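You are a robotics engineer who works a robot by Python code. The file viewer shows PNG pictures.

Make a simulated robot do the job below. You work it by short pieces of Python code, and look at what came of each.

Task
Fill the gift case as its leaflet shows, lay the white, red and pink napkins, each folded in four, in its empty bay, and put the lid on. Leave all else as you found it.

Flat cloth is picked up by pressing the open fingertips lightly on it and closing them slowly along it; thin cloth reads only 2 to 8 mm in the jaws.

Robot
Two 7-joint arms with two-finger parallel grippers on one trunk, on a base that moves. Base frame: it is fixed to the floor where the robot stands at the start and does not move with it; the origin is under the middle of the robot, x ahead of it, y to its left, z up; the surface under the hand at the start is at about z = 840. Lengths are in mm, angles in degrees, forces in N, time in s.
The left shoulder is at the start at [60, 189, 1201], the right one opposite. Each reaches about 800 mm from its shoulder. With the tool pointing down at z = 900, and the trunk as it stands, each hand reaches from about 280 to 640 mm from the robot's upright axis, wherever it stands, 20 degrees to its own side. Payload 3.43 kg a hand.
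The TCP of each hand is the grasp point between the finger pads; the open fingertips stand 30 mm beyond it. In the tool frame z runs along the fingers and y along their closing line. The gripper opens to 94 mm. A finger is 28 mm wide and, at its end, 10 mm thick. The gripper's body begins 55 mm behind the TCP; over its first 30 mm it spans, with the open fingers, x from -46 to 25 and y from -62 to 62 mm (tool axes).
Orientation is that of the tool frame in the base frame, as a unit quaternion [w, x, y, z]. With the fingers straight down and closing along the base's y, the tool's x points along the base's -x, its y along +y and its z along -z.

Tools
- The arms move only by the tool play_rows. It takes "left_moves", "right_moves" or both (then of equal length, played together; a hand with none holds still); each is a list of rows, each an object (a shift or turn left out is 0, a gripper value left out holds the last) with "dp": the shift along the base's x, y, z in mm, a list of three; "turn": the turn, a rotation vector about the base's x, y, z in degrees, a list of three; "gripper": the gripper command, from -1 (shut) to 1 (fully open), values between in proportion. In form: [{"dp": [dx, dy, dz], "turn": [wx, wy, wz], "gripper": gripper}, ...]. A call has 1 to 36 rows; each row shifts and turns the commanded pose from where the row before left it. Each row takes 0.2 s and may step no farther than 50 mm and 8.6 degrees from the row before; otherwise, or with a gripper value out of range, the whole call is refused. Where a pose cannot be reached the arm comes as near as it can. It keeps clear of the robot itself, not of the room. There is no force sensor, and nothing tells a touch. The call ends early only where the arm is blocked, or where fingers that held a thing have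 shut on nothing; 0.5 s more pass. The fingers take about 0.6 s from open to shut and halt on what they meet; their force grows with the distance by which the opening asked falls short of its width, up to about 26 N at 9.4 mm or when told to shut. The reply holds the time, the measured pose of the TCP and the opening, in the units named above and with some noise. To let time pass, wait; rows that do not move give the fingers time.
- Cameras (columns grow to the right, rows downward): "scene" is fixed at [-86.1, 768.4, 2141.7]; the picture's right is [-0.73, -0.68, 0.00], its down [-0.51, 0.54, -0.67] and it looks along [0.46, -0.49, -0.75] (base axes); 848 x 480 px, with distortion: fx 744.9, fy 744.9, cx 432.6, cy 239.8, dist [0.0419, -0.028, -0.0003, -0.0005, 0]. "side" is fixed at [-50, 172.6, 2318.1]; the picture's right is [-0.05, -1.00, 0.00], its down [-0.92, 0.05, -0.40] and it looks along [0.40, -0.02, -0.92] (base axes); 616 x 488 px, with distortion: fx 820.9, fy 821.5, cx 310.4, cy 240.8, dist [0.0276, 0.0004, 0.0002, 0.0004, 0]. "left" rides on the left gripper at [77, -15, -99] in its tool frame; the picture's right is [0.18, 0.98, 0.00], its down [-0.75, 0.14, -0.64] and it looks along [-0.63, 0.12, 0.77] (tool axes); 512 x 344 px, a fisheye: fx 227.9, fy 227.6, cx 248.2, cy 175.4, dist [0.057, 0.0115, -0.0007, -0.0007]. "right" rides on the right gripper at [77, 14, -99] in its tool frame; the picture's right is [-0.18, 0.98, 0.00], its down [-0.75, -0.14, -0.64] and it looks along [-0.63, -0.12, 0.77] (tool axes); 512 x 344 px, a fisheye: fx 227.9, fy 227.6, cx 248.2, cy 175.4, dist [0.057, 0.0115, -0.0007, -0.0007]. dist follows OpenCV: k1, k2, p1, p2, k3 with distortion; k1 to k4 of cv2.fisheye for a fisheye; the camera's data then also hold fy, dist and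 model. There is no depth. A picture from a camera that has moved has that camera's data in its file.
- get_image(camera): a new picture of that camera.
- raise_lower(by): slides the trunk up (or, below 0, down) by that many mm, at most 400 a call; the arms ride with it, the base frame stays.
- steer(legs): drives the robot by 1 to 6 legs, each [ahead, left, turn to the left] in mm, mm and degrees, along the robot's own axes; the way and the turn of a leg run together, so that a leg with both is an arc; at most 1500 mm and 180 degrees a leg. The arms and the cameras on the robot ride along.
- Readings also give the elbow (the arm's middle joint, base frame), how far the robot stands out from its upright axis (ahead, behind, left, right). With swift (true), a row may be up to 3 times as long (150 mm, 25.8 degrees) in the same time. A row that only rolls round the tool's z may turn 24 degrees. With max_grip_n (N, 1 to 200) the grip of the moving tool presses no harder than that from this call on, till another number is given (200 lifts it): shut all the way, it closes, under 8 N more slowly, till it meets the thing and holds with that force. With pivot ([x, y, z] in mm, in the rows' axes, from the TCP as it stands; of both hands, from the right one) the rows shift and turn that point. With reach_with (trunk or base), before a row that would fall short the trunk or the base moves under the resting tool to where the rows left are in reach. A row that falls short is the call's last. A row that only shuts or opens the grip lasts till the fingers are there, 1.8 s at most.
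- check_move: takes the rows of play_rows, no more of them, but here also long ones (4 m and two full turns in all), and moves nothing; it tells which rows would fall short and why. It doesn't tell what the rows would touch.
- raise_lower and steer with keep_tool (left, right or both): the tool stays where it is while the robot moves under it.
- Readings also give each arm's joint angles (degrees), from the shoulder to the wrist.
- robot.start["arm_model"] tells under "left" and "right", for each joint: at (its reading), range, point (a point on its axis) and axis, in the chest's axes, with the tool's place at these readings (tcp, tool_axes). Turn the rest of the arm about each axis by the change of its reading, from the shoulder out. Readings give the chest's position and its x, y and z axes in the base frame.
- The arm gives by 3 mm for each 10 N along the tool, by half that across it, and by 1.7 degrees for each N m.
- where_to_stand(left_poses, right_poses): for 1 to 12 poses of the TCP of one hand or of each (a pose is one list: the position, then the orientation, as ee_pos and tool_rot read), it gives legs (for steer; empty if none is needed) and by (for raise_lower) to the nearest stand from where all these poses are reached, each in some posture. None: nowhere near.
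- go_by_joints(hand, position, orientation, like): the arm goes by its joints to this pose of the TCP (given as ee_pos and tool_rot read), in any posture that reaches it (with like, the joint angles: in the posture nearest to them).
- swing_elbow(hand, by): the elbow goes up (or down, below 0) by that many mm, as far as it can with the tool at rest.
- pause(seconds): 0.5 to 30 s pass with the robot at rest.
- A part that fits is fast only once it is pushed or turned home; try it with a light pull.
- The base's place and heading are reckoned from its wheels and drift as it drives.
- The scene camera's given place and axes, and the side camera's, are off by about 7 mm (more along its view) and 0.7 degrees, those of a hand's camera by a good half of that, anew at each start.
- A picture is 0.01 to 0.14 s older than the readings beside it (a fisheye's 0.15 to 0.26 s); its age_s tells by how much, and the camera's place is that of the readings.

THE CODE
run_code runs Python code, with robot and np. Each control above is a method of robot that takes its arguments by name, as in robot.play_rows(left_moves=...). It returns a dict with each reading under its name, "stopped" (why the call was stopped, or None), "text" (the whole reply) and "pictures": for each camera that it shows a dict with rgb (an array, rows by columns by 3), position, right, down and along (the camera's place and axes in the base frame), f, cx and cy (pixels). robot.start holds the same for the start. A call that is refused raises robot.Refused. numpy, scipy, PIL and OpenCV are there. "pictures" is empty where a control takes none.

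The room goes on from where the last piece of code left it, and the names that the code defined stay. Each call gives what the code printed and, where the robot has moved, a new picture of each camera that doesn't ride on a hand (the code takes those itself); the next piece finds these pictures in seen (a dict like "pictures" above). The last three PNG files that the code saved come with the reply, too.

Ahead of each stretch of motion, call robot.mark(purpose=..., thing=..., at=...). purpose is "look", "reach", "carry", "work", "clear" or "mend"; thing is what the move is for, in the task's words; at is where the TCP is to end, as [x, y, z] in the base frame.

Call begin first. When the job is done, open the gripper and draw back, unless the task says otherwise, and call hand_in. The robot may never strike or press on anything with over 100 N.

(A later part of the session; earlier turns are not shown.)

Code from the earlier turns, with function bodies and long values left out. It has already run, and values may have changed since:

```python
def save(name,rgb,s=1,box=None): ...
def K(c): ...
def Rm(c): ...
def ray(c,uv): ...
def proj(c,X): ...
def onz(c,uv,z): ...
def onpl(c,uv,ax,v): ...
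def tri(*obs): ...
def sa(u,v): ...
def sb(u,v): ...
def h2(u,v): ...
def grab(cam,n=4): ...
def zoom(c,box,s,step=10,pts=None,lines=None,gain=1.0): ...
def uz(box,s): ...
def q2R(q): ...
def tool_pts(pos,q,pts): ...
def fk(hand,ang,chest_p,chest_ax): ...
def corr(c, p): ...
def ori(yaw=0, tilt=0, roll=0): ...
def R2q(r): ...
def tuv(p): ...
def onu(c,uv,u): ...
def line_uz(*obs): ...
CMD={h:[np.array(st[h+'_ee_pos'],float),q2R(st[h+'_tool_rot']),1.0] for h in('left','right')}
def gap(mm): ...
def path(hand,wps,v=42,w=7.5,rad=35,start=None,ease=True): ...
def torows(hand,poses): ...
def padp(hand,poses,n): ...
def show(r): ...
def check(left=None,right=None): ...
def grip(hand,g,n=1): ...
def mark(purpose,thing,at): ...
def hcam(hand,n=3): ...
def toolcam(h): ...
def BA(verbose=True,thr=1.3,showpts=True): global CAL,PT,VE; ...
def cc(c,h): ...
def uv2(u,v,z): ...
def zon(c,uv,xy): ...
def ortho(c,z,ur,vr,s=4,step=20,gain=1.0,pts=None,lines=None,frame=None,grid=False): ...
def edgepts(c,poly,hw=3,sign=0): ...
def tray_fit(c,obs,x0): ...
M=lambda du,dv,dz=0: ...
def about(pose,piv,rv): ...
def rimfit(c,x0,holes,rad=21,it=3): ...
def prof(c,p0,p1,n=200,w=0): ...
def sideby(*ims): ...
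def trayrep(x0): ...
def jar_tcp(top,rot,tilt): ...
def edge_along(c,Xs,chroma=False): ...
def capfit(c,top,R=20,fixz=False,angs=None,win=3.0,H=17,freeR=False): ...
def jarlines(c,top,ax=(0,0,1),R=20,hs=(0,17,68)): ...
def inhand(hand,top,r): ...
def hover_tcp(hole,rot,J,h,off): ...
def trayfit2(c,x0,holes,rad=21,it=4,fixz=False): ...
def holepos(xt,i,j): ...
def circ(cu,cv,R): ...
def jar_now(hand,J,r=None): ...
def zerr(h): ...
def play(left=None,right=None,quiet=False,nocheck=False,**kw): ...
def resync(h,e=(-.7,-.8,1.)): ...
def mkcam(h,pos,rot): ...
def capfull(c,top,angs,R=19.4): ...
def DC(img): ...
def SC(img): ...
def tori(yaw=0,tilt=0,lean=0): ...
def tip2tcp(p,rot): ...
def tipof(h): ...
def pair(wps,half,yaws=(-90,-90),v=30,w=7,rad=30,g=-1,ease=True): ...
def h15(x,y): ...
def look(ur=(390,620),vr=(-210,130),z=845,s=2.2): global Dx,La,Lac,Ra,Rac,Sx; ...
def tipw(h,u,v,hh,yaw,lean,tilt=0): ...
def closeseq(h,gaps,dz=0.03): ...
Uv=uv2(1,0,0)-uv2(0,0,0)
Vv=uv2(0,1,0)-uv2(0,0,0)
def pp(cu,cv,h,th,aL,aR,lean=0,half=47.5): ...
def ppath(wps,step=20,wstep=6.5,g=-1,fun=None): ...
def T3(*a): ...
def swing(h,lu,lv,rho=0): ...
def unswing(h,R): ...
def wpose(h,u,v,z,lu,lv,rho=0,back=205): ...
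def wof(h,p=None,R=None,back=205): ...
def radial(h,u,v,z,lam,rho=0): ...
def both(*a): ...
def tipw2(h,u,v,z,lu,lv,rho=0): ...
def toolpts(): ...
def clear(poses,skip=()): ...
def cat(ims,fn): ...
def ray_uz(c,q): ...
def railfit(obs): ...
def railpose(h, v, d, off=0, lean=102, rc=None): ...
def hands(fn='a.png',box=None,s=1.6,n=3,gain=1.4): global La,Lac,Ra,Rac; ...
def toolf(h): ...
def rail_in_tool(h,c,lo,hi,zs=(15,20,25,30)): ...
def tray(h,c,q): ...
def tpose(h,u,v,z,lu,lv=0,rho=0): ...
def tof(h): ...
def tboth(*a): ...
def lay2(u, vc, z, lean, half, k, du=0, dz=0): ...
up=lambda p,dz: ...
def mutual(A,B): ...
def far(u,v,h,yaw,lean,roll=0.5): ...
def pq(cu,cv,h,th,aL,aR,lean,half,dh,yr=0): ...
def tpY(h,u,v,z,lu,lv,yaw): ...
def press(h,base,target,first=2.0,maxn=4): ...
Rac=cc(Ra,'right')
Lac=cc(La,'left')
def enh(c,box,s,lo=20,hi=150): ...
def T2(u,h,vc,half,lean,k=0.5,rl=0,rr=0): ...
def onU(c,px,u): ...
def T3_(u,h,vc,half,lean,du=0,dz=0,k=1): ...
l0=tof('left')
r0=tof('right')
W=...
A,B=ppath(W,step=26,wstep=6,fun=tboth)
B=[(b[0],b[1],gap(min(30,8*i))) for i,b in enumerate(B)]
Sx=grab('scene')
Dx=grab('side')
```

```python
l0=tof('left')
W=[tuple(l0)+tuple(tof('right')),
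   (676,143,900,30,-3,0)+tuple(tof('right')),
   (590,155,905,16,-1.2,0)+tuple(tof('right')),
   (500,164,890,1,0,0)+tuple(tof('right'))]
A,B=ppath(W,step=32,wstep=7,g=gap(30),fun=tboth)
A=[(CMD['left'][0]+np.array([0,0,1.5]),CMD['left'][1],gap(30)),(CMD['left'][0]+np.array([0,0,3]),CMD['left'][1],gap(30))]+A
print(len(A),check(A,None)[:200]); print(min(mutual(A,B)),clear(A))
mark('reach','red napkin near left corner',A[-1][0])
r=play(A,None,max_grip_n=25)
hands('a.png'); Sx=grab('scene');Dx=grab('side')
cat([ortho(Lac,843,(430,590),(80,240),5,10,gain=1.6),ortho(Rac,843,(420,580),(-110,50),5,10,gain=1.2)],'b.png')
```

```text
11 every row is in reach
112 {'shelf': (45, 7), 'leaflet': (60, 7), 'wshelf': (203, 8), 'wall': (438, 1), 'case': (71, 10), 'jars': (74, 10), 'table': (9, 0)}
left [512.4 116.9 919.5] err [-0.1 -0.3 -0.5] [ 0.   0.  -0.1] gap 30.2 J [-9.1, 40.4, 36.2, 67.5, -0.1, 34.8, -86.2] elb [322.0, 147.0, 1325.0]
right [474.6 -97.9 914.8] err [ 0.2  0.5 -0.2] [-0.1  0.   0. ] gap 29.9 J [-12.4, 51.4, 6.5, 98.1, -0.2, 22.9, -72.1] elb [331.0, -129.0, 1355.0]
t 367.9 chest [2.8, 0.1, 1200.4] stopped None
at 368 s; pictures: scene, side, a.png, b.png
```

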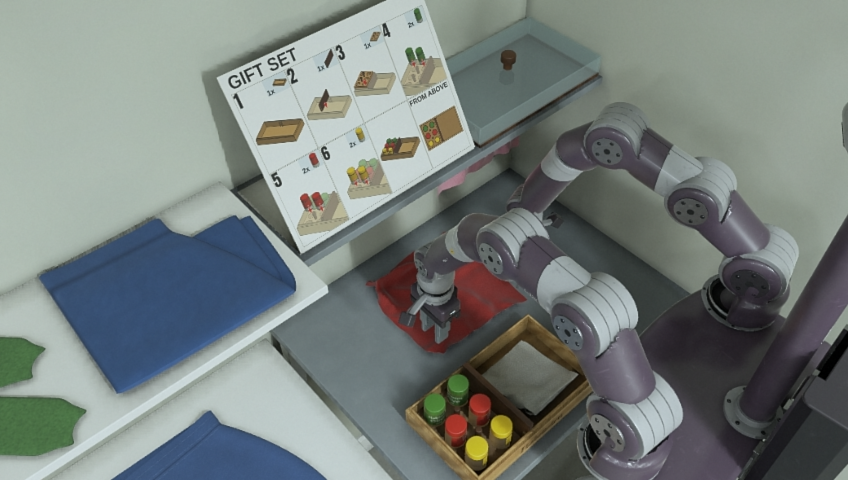

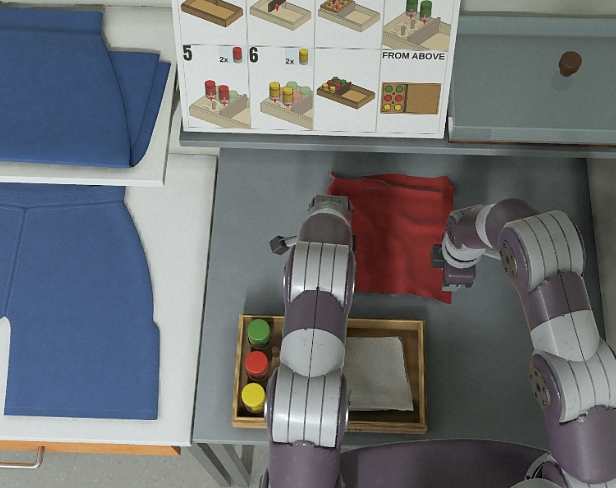

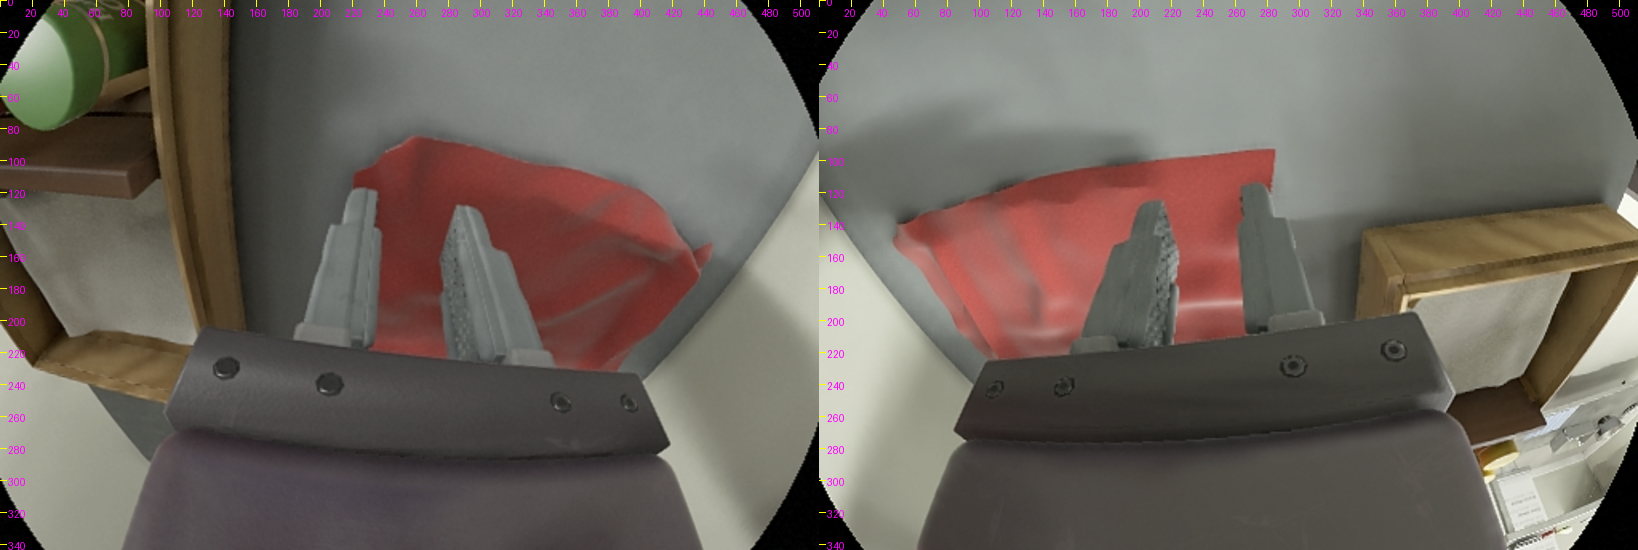

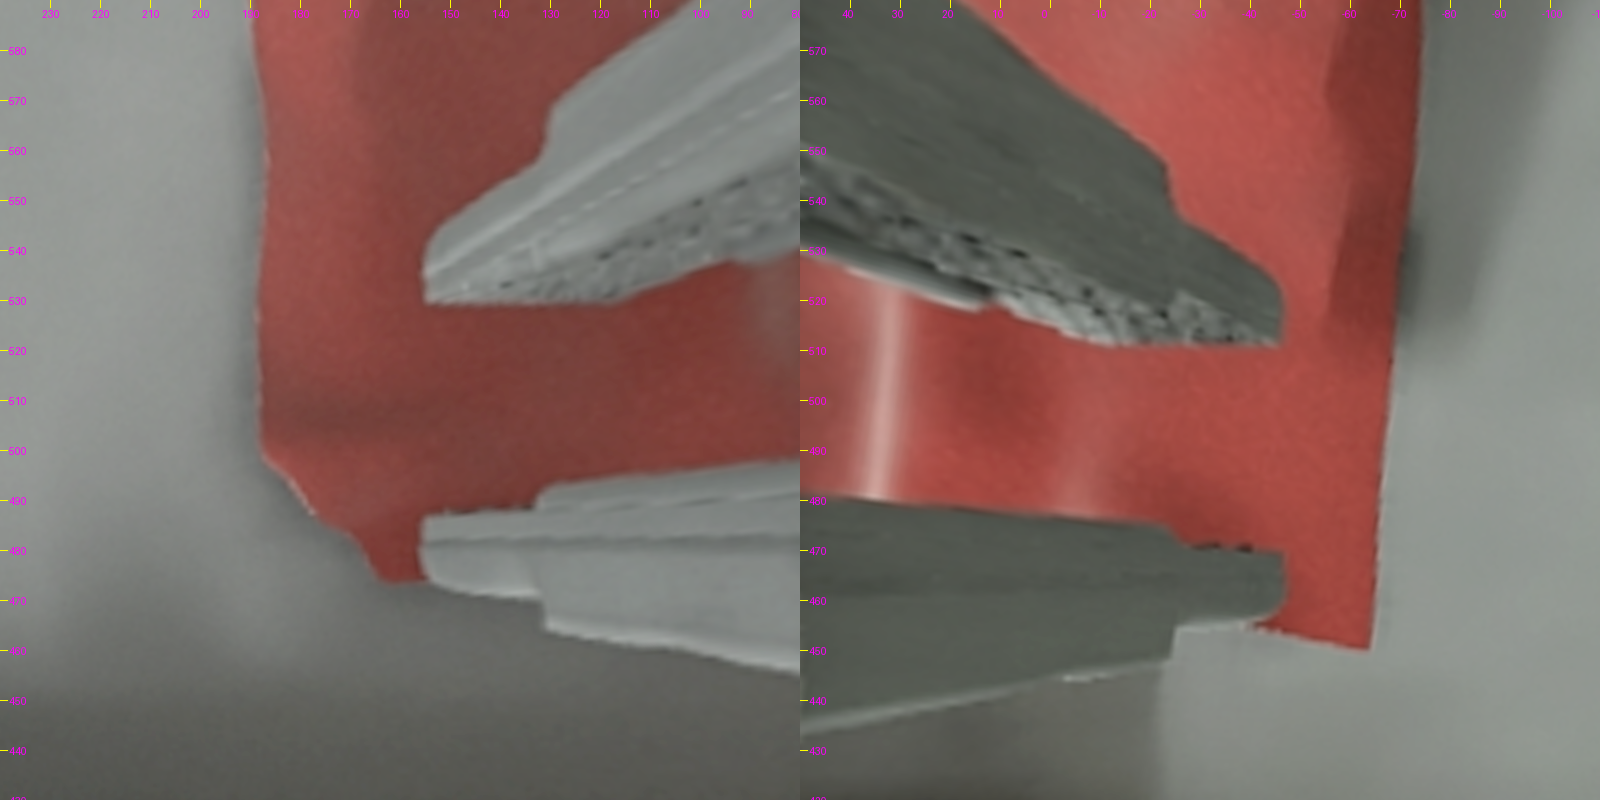

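```python
l0=tof('left'); r0=tof('right')
W=[tuple(l0)+tuple(r0),
   (502,149,862,0.3,0,0, 481,-47,858,0.3,0,-4),
   (502,147,843.3,0,0,0, 481,-46,837.8,0,0,-5)]
A,B=ppath(W,step=11,wstep=5,g=gap(30),fun=tboth)
print(len(A),check(A,B)[:200]); print(min(mutual(A,B)),clear(A),clear(B))
mark('reach','red napkin near corners',A[-1][0])
r=play(A,B,max_grip_n=25)
hands('a.png')
```

```text
7 every row is in reach
97 {'shelf': (65, 0), 'leaflet': (80, 0), 'wshelf': (207, 0), 'wall': (440, 5), 'case': (48, 6), 'jars': (52, 6), 'table': (3, 6)} {'shelf': (73, 0), 'leaflet': (93, 0), 'wshelf': (414, 2), 'wall': (192, 0), 'case': (34, 6), 'jars': (176, 5), 'table': (0, 6)}
left [512.9  99.8 873.8] err [-0.5 -0.2  0.5] [ 0.   0.  -0.1] gap 30.2 J [-11.2, 48.9, 35.4, 62.0, 0.0, 33.5, -84.2] elb [335.8, 133.8, 1286.1]
right [475.  -90.  869.9] err [0.3 0.2 2.1] [ 0.1 -0.3  0.2] gap 29.9 J [-13.4, 58.4, 7.8, 92.9, 0.3, 20.5, -66.8] elb [347.1, -120.9, 1315.9]
t 369.7 chest [2.1, 0.4, 1200.5] stopped None
at 370 s; pictures: scene, side, a.png
```

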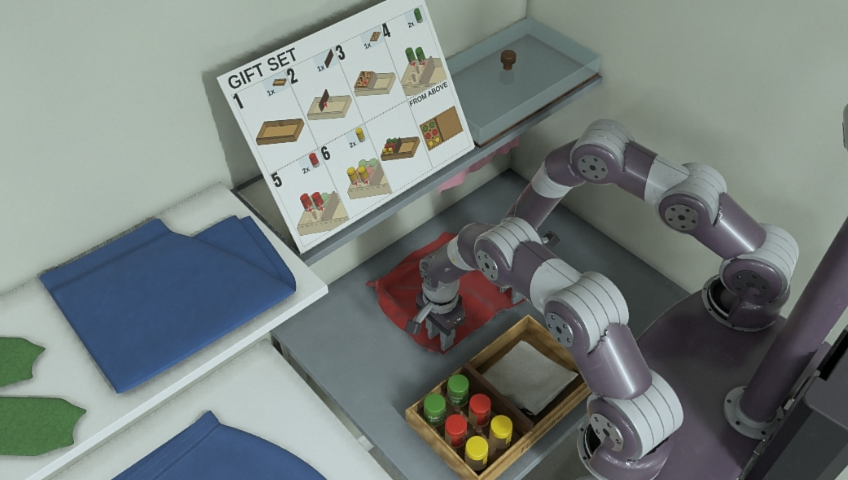

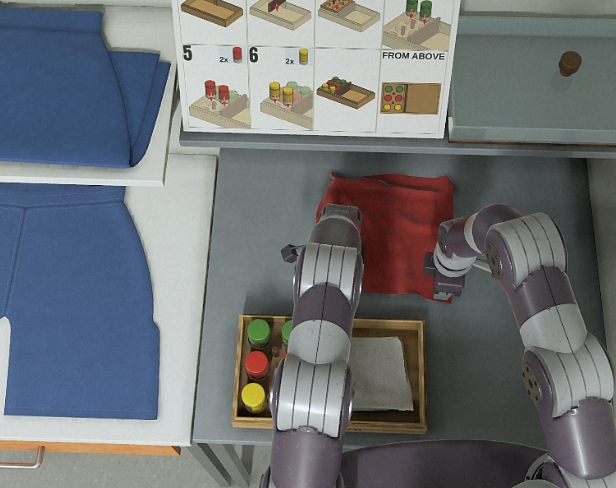

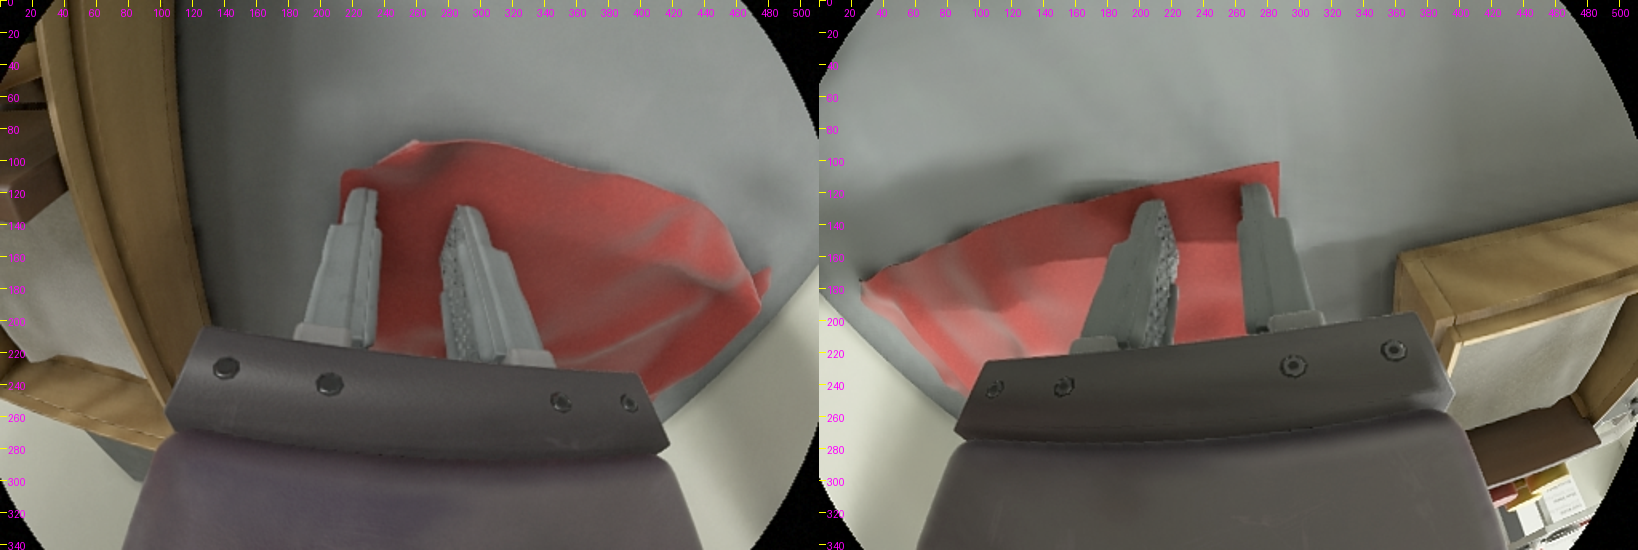

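```python
def closerows(h,gaps,dz0=0,dz=0.03):
    p,R,_=CMD[h]; return [(p+np.array([0,0,dz0-dz*i]),R,g if g==-1 else gap(g)) for i,g in enumerate(gaps)]
r=play(closerows('left',[21,12,-1,-1],-0.8),closerows('right',[21,12,-1,-1],0.3),max_grip_n=25)
hands('a.png')
```

```text
left [513.7  99.4 873.7] err [ 0.3 -0.6  1.3] [-0.2  0.1 -0.2] gap 1.8 J [-11.1, 49.2, 35.2, 61.7, 0.3, 33.8, -84.7] elb [336.0, 135.1, 1285.0]
right [474.9 -89.8 869.8] err [0.2 0.4 1.8] [ 0.1 -0.2  0.2] gap 2.1 J [-13.4, 58.5, 7.8, 92.8, 0.3, 20.6, -66.7] elb [347.1, -120.9, 1315.9]
t 380.5 chest [1.9, 0.1, 1200.4] stopped None
at 381 s; pictures: scene, side, a.png
```

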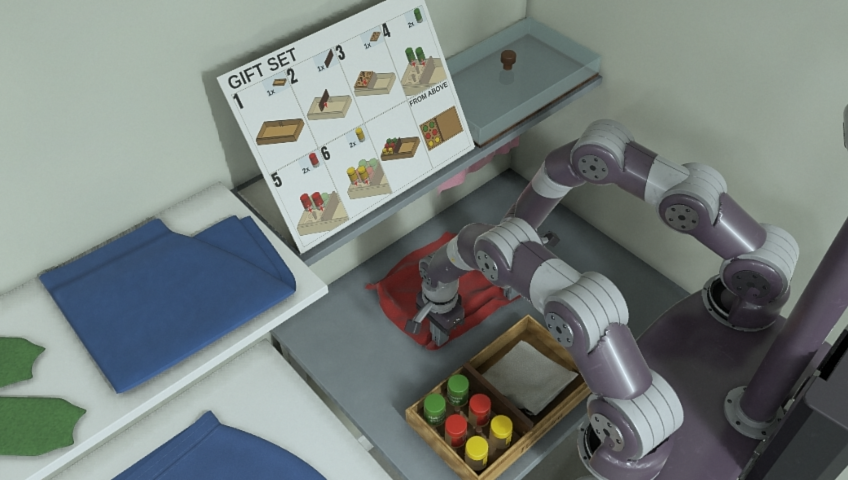

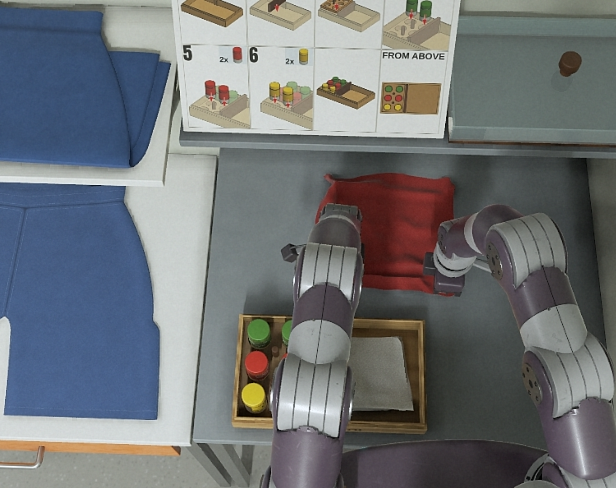

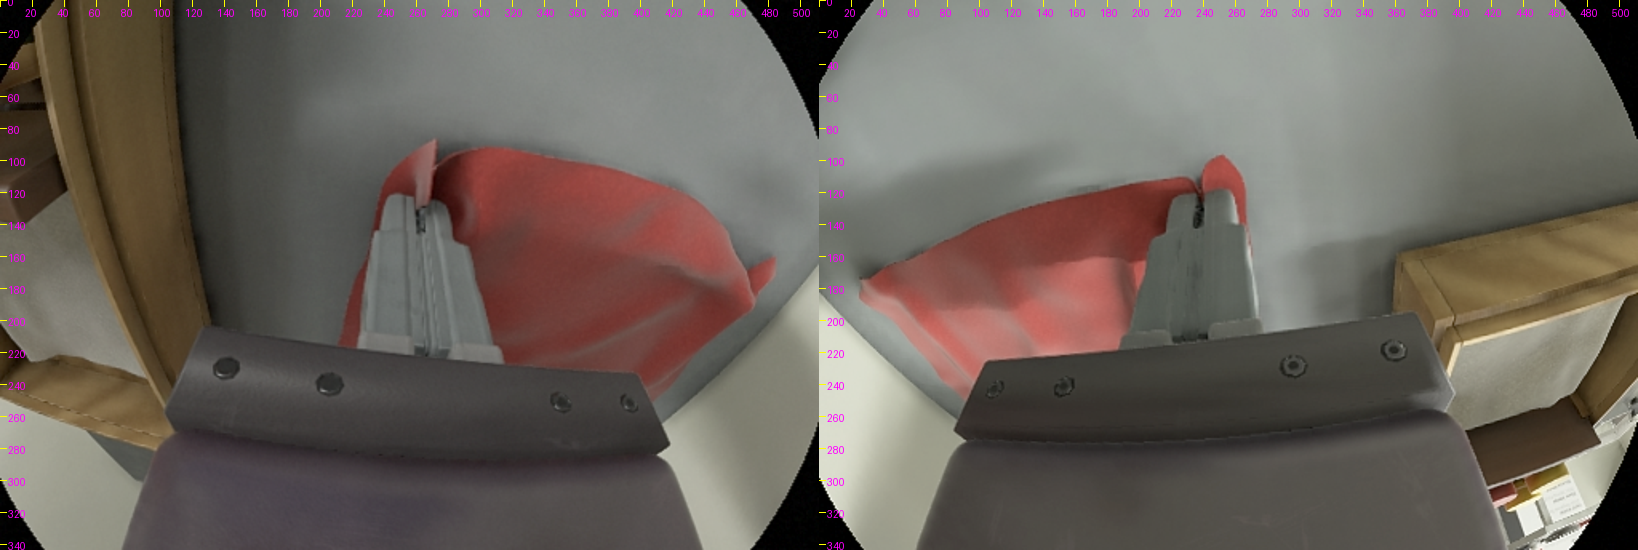

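```python
DL=np.array([1.,0,3.5]); DR=np.array([-1.,4,0.])
l0=tof('left'); r0=tof('right')
W=[tuple(l0)+tuple(r0),
   T3_(492,70,46,97.5,3,-10,0),T3_(474,150,40,98,7,0,0),T3_(458,215,35,98,8,0,0),T3_(452,258,33,98,8,0,0)]
A,B=ppath(W,step=22,wstep=6,fun=tboth)
print(len(A),check(A,B)[:200]); print(min(mutual(A,B)),clear(A),clear(B))
mark('work','red napkin first fold',A[-1][0])
r=play(A,B,max_grip_n=25)
hands('a.png'); Sx=grab('scene');Dx=grab('side')
cat([zoom(SC(Sx),(420,200,570,360),5,10,gain=1.2),zoom(DC(Dx),(355,215,495,315),6,10,gain=1.2)],'b.png')
```

```text
code98:7: RuntimeWarning: invalid value encountered in arccos
  lam=np.degrees(np.arccos(-zz)); n=np.hypot(zu,zv)+1e-12
Traceback (most recent call last):
  File "code185", line 3, in <module>
    l0=tof('left'); r0=tof('right')
                       ~~~^^^^^^^^^
  File "code115", line 4, in tof
    return np.r_[tuv(tipof(h)),unswing(h,CMD[h][1])]
                               ~~~~~~~^^^^^^^^^^^^^
  File "code98", line 9, in unswing
    rho=np.degrees((swing(h,lu,lv,0).inv()*R).as_rotvec()[2])*-1
                    ~~~~~^^^^^^^^^^^
  File "code98", line 4, in swing
    return Rot_.from_rotvec(np.radians(ax))*tori(YAW0[h]+rho,0,0)
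           ~~~~~~~~~~~~~~~~~~~~~~~~~~~~~~~~^~~~~~~~~~~~~~~~~~~~~~
ValueError: Found zero norm quaternions in `quat`.
at 381 s; pictures: none, as the robot has not moved
```

```python
def unswing(h,R):
    z=R.apply([0,0,1]); zu,zv,zz=z@Uv,z@Vv,z[2]
    lam=np.degrees(np.arccos(np.clip(-zz,-1,1))); n=np.hypot(zu,zv)+1e-12
    lu,lv=lam*zu/n,lam*zv/n
    rho=np.degrees((swing(h,lu,lv,0).inv()*R).as_rotvec()[2])*-1
    return lu,lv,rho
l0=tof('left'); r0=tof('right')
W=[tuple(l0)+tuple(r0),
   T3_(492,70,46,97.5,3,-10,0),T3_(474,150,40,98,7,0,0),T3_(458,215,35,98,8,0,0),T3_(452,258,33,98,8,0,0)]
A,B=ppath(W,step=22,wstep=6,fun=tboth)
print(len(A),check(A,B)[:200]); print(min(mutual(A,B)),clear(A),clear(B))
mark('work','red napkin first fold',A[-1][0])
r=play(A,B,max_grip_n=25)
hands('a.png'); Sx=grab('scene');Dx=grab('side')
cat([zoom(SC(Sx),(420,200,570,360),5,10,gain=1.2),zoom(DC(Dx),(355,215,495,315),6,10,gain=1.2)],'b.png')
```

```text
15 every row is in reach
98 {'shelf': (36, 5), 'leaflet': (41, 5), 'wshelf': (171, 14), 'wall': (427, 14), 'case': (52, 0), 'jars': (53, 0), 'table': (9, 0)} {'shelf': (43, 5), 'leaflet': (56, 14), 'wshelf': (408, 4), 'wall': (179, 14), 'case': (40, 0), 'jars': (177, 0), 'table': (5, 0)}
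left [ 459.2   88.5 1131.3] err [ 0.1 -1.1  0.1] [ 0.2 -0.2 -0.1] gap 1.8 J [-14.2, 5.7, 31.6, 88.1, -0.2, 46.3, -81.1] elb [195.0, 154.1, 1464.1]
right [ 440.1 -103.8 1127.5] err [ 0.7 -0.5 -0.2] [ 0.1  0.2 -0.1] gap 2.1 J [-12.7, 18.6, 1.0, 112.9, 0.1, 39.6, -72.0] elb [192.9, -159.1, 1489.1]
t 384.2 chest [2.0, -0.0, 1200.3] stopped None
at 385 s; pictures: scene, side, a.png, b.png
```

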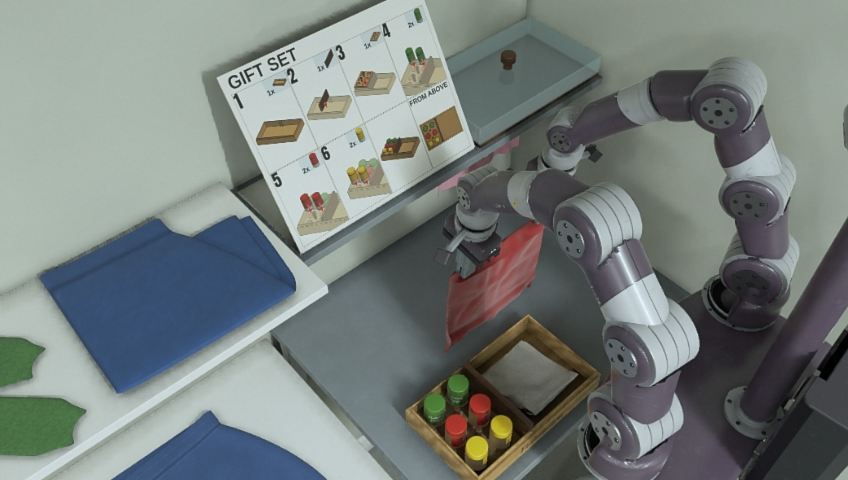

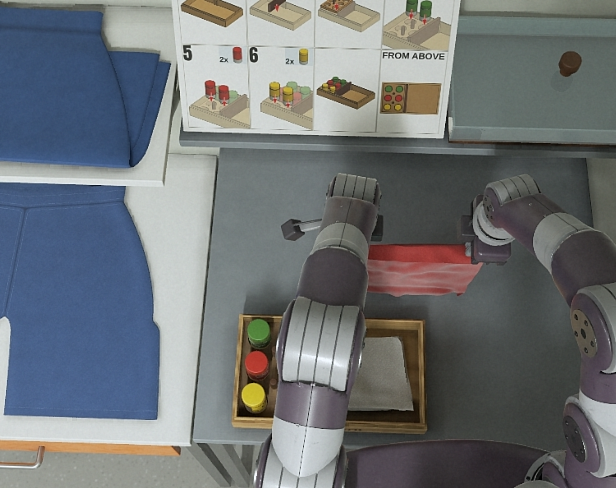

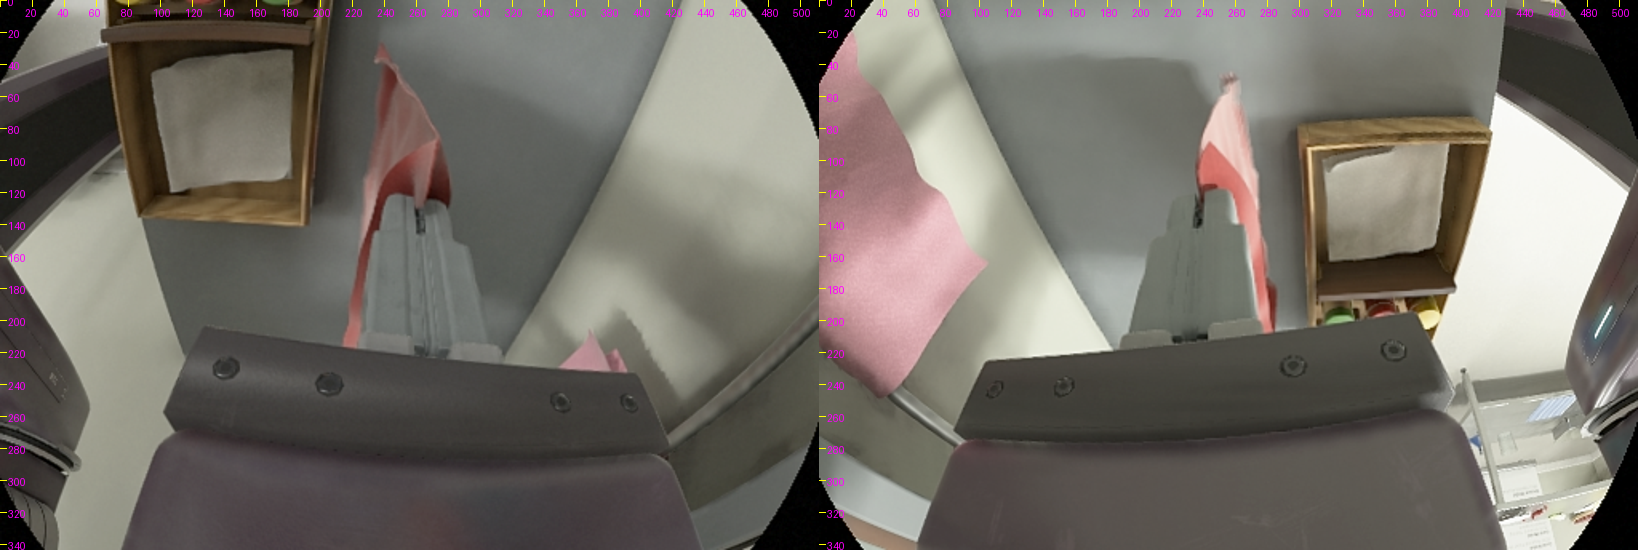

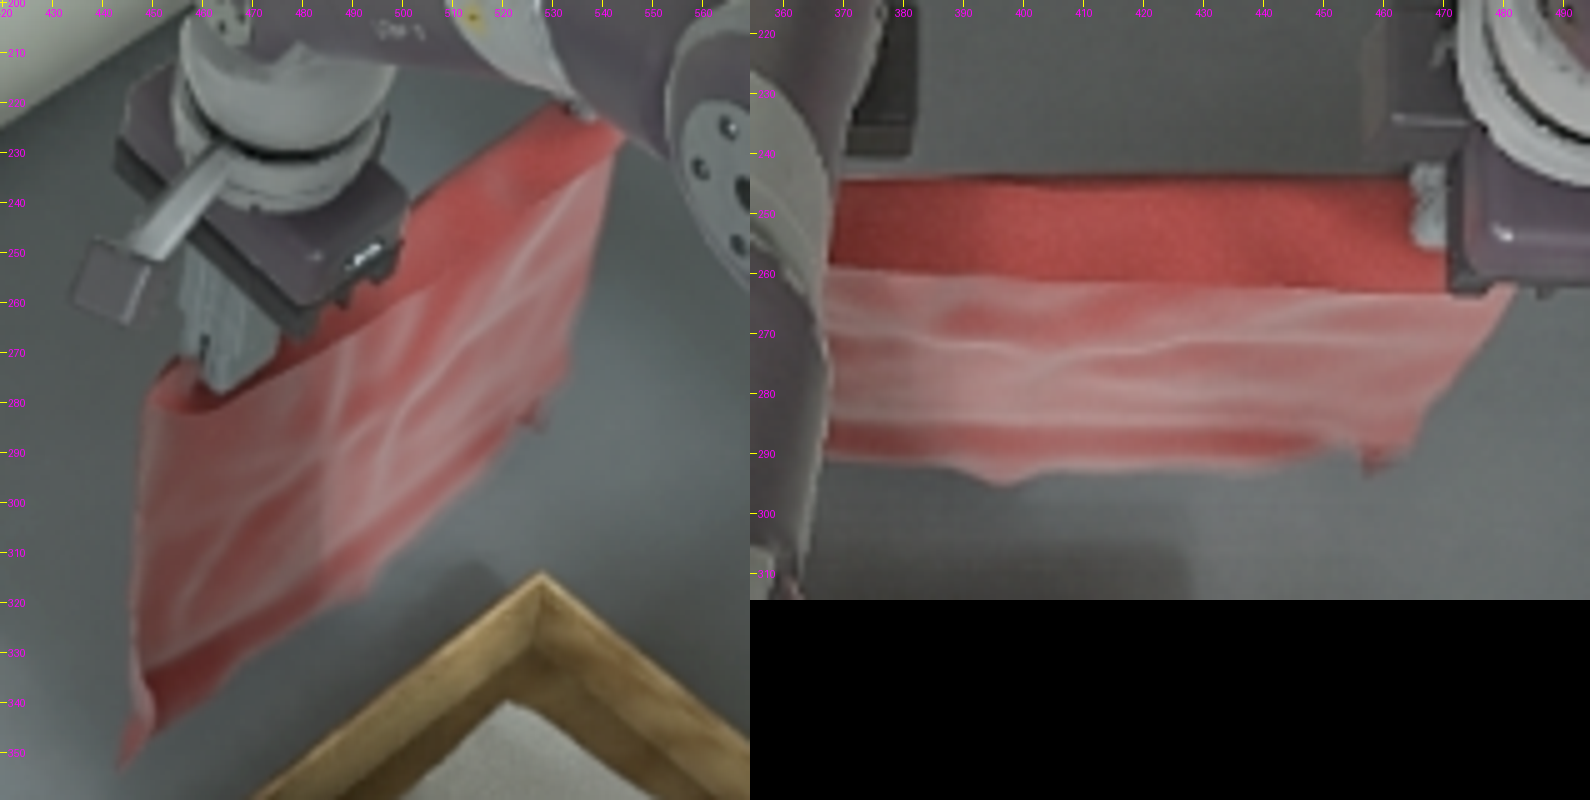

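```python
import time; time.sleep(1.5)
hands('a.png'); Sx=grab('scene');Dx=grab('side')
cat([zoom(SC(Sx),(430,260,550,360),7,10,gain=1.2),zoom(DC(Dx),(355,245,495,315),6,10,gain=1.2)],'b.png')
cat([zoom(Lac,(200,10,310,140),5.5,10,gain=1.3),zoom(Rac,(200,10,310,140),5.5,10,gain=1.1)],'a.png')
```

```text
at 387 s; pictures: b.png, a.png
```

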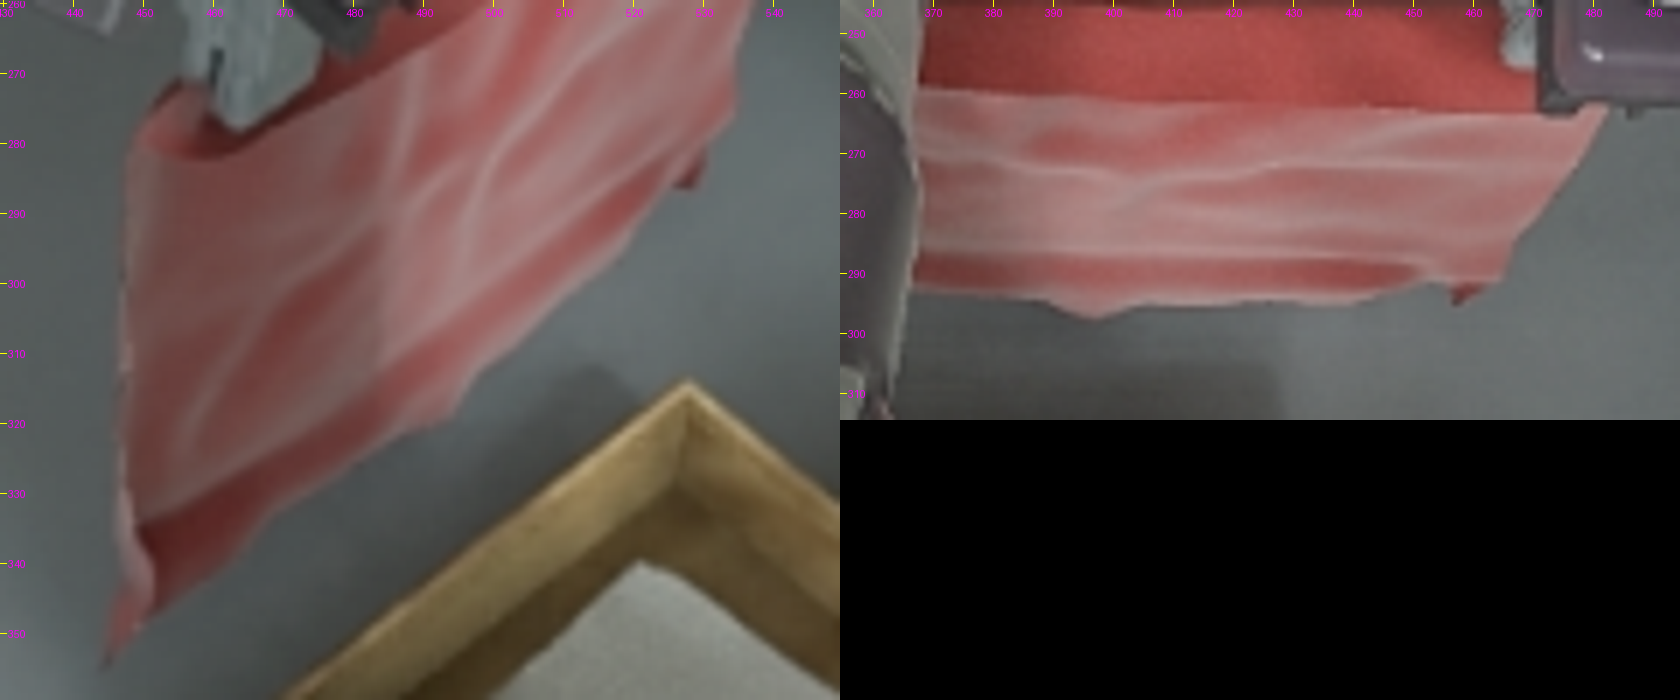

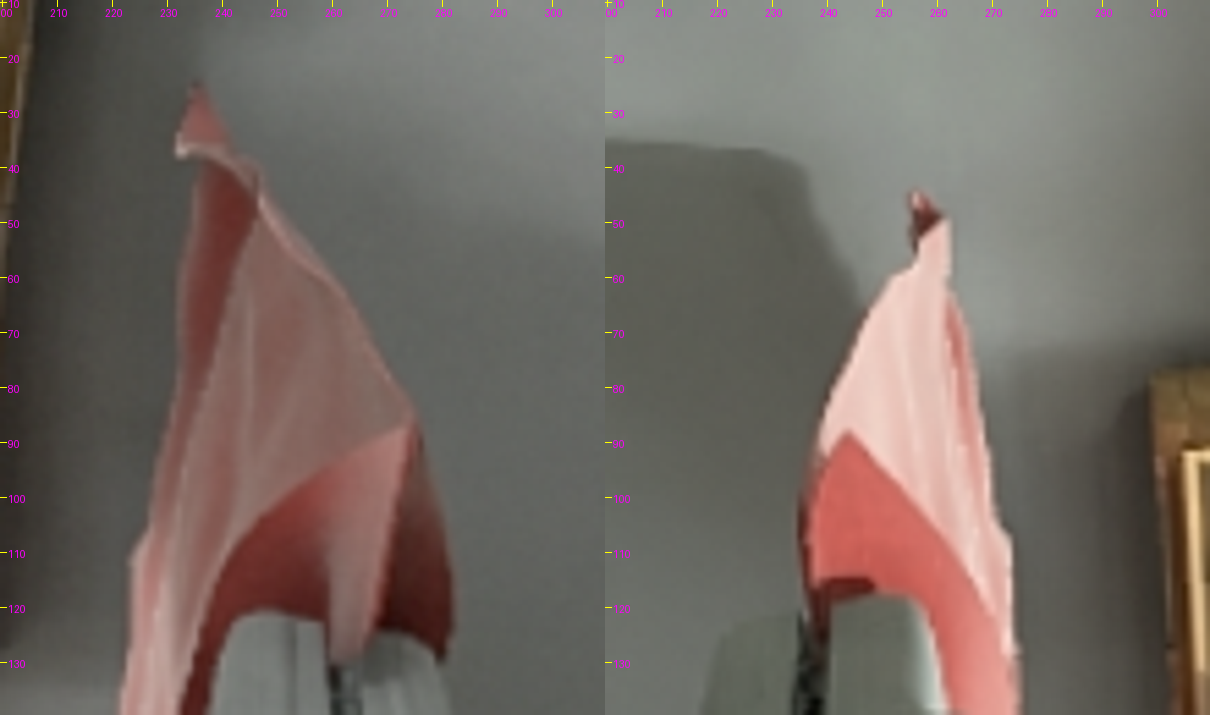

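```python
for nm,obs in dict(BL=[(Lac,(235.5,24)),(SC(Sx),(444.5,355))],BR=[(Rac,(256,44.5)),(SC(Sx),(529,286.5)),(DC(Dx),(457,295))],
                   BR2=[(Rac,(262,50)),(SC(Sx),(534.5,276)),(DC(Dx),(464.5,291))],
                   mid=[(SC(Sx),(493.5,319.5)),(DC(Dx),(397,297.3))],m2=[(SC(Sx),(518,294.5)),(DC(Dx),(440,295))],
                   TL=[(Lac,(274,86)),(SC(Sx),(449.5,278))]).items():
    X,e=tri(*obs); print(nm,np.round(tuv(X),1),np.round(e,1))
print(tof('left'),tof('right'))
```

```text
BL [452.4 181.  869.7] [0.2 0.2]
BR [460.2 -75.  867.1] [2.3 1.5 1.9]
BR2 [449.5 -77.1 913.9] [1.9 1.3 2.6]
mid [455.9  35.9 852.8] [0.1 0.1]
m2 [458.6 -42.1 868.1] [1.3 1.3]
TL [ 453.4  170.3 1106.7] [0.4 0.4]
[ 453.   131.  1101.5    7.9   -1.2    0. ] [ 451.   -61.  1098.     7.6    2.5    0. ]
at 387 s; pictures: none, as the robot has not moved
```

```python
l0=tof('left'); r0=tof('right')
W=[tuple(l0)+tuple(r0),
   T3_(426,238,33,98,8),T3_(456,212,33,98,11),T3_(520,157,33,98,19),T3_(580,102,33,98,22),T3_(548,88,33,98,15),T3_(510,68,33,98,7),T3_(488,40,33,98,2)]
A,B=ppath(W,step=15,wstep=5,fun=tboth)
print(len(A),check(A,B)[:200]); print(min(mutual(A,B)),clear(A),clear(B))
mark('work','red napkin first fold',A[-1][0])
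r=play(A,B,max_grip_n=25)
hands('a.png'); Sx=grab('scene');Dx=grab('side')
cat([ortho(Lac,843,(400,600),(60,260),4,10,gain=1.6),ortho(Rac,843,(400,600),(-150,50),4,10,gain=1.2)],'b.png')
```

```text
27 every row is in reach
98 {'shelf': (26, 17), 'leaflet': (32, 16), 'wshelf': (171, 0), 'wall': (425, 26), 'case': (60, 26), 'jars': (64, 26), 'table': (43, 26)} {'shelf': (27, 17), 'leaflet': (62, 0), 'wshelf': (421, 0), 'wall': (172, 17), 'case': (69, 26), 'jars': (202, 26), 'table': (39, 26)}
left [498.   84.4 913.1] err [ 0.  -1.1 -0.4] [-0.1 -0.1  0. ] gap 1.8 J [-13.4, 39.4, 36.9, 70.5, 0.2, 30.9, -82.0] elb [315.9, 128.0, 1327.2]
right [ 478.  -106.   909.9] err [-0.3 -0.1 -0.1] [ 0.1  0.2 -0.1] gap 2.1 J [-11.2, 49.8, 11.1, 95.4, 0.3, 21.7, -73.8] elb [332.0, -135.2, 1350.1]
t 392.3 chest [2.6, 0.1, 1200.1] stopped None
at 393 s; pictures: scene, side, a.png, b.png
```

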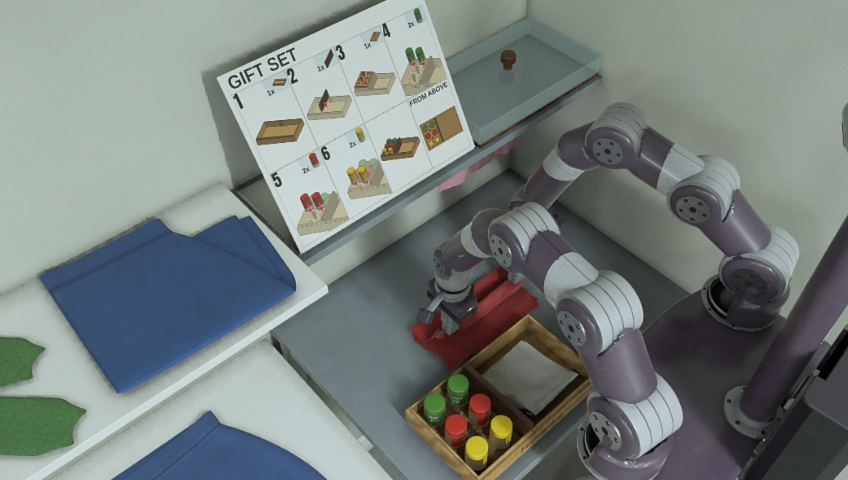

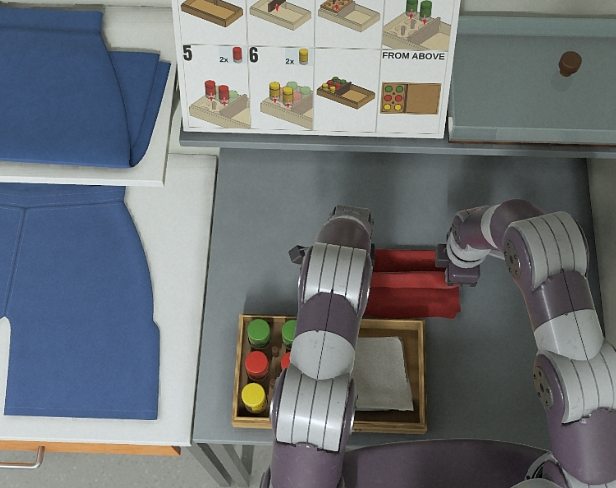

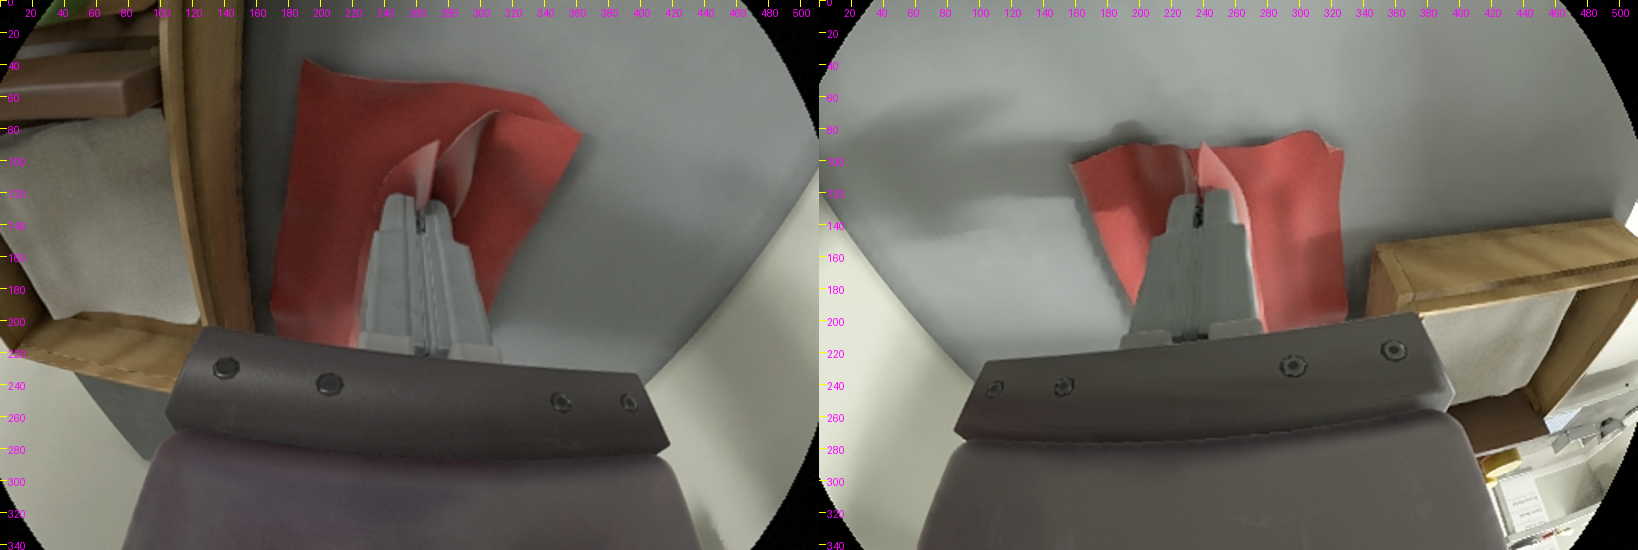

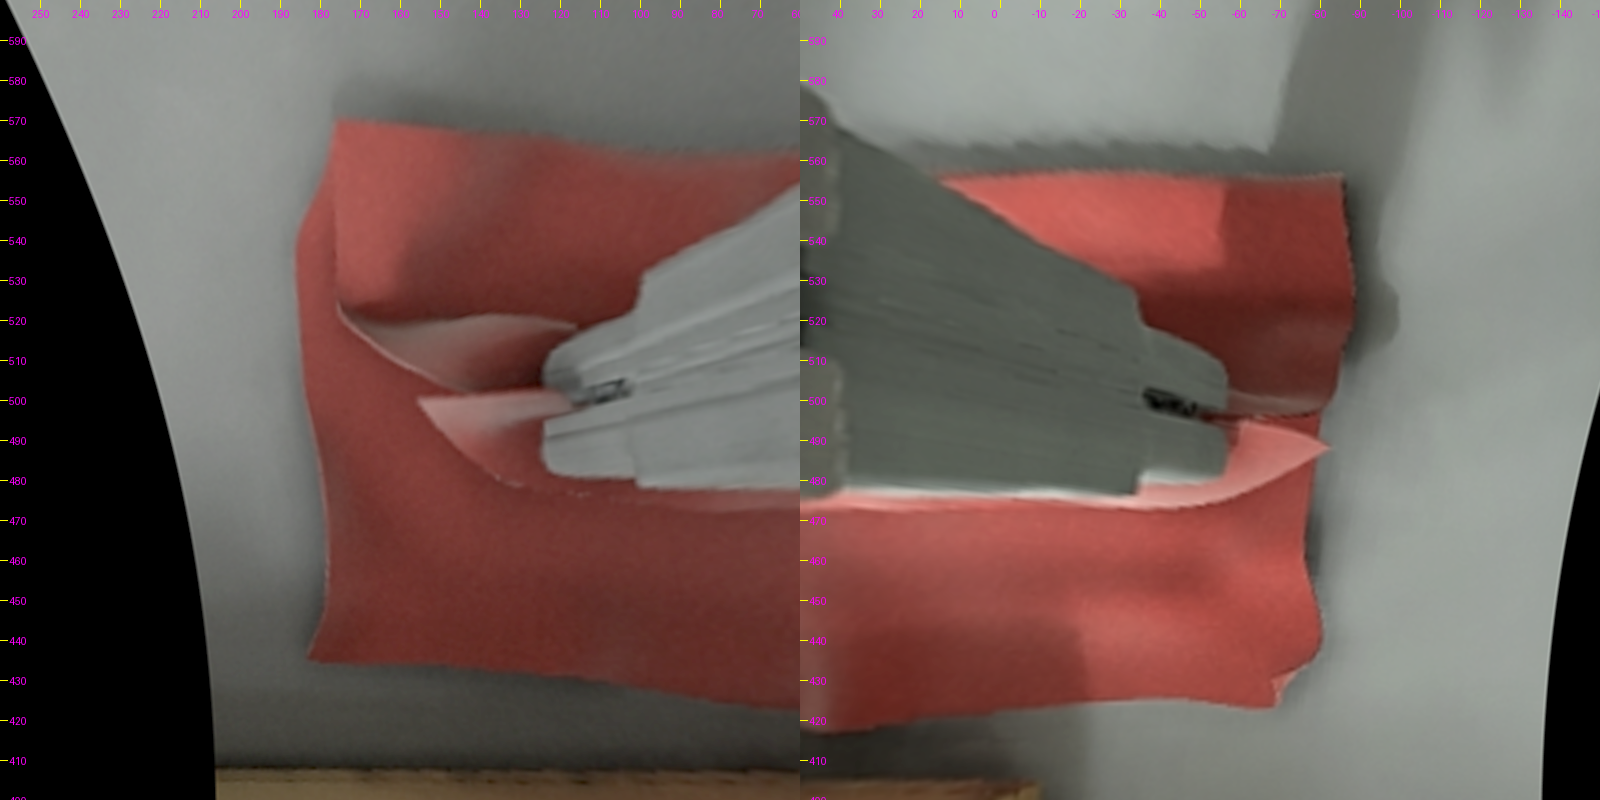

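```python
l0=tof('left'); r0=tof('right')
W=[tuple(l0)+tuple(r0),
   T3_(470,24,37,98,0,-8),T3_(462,8,38,98,0,-9)]
A,B=ppath(W,step=10,wstep=5,fun=tboth)
print(len(A),check(A,B)[:200]); print(min(mutual(A,B)),clear(A),clear(B))
mark('work','red napkin first fold',A[-1][0])
r=play(A,B,max_grip_n=25)
hands('a.png'); Sx=grab('scene');Dx=grab('side')
cat([ortho(Lac,843,(400,600),(60,260),4,10,gain=1.6),ortho(Rac,843,(400,600),(-150,50),4,10,gain=1.2)],'b.png')
```

```text
7 every row is in reach
97 {'shelf': (72, 0), 'leaflet': (87, 0), 'wshelf': (236, 0), 'wall': (425, 0), 'case': (34, 6), 'jars': (29, 6), 'table': (11, 6)} {'shelf': (77, 0), 'leaflet': (99, 0), 'wshelf': (422, 2), 'wall': (184, 0), 'case': (39, 6), 'jars': (189, 6), 'table': (8, 6)}
left [473.7  91.9 880.9] err [ 0.1 -0.8 -0.6] [-0.2  0.2  0. ] gap 1.8 J [-13.2, 41.3, 39.5, 71.7, 0.3, 27.4, -82.4] elb [320.0, 127.9, 1310.9]
right [444.6 -97.6 879.1] err [-0.3 -0.1  1.1] [-0.2  0.1  0. ] gap 2.1 J [-13.5, 51.2, 14.4, 97.7, -0.6, 16.7, -70.6] elb [335.1, -123.0, 1334.1]
t 394.3 chest [2.5, 0.1, 1200.1] stopped None
at 394 s; pictures: scene, side, a.png, b.png
```

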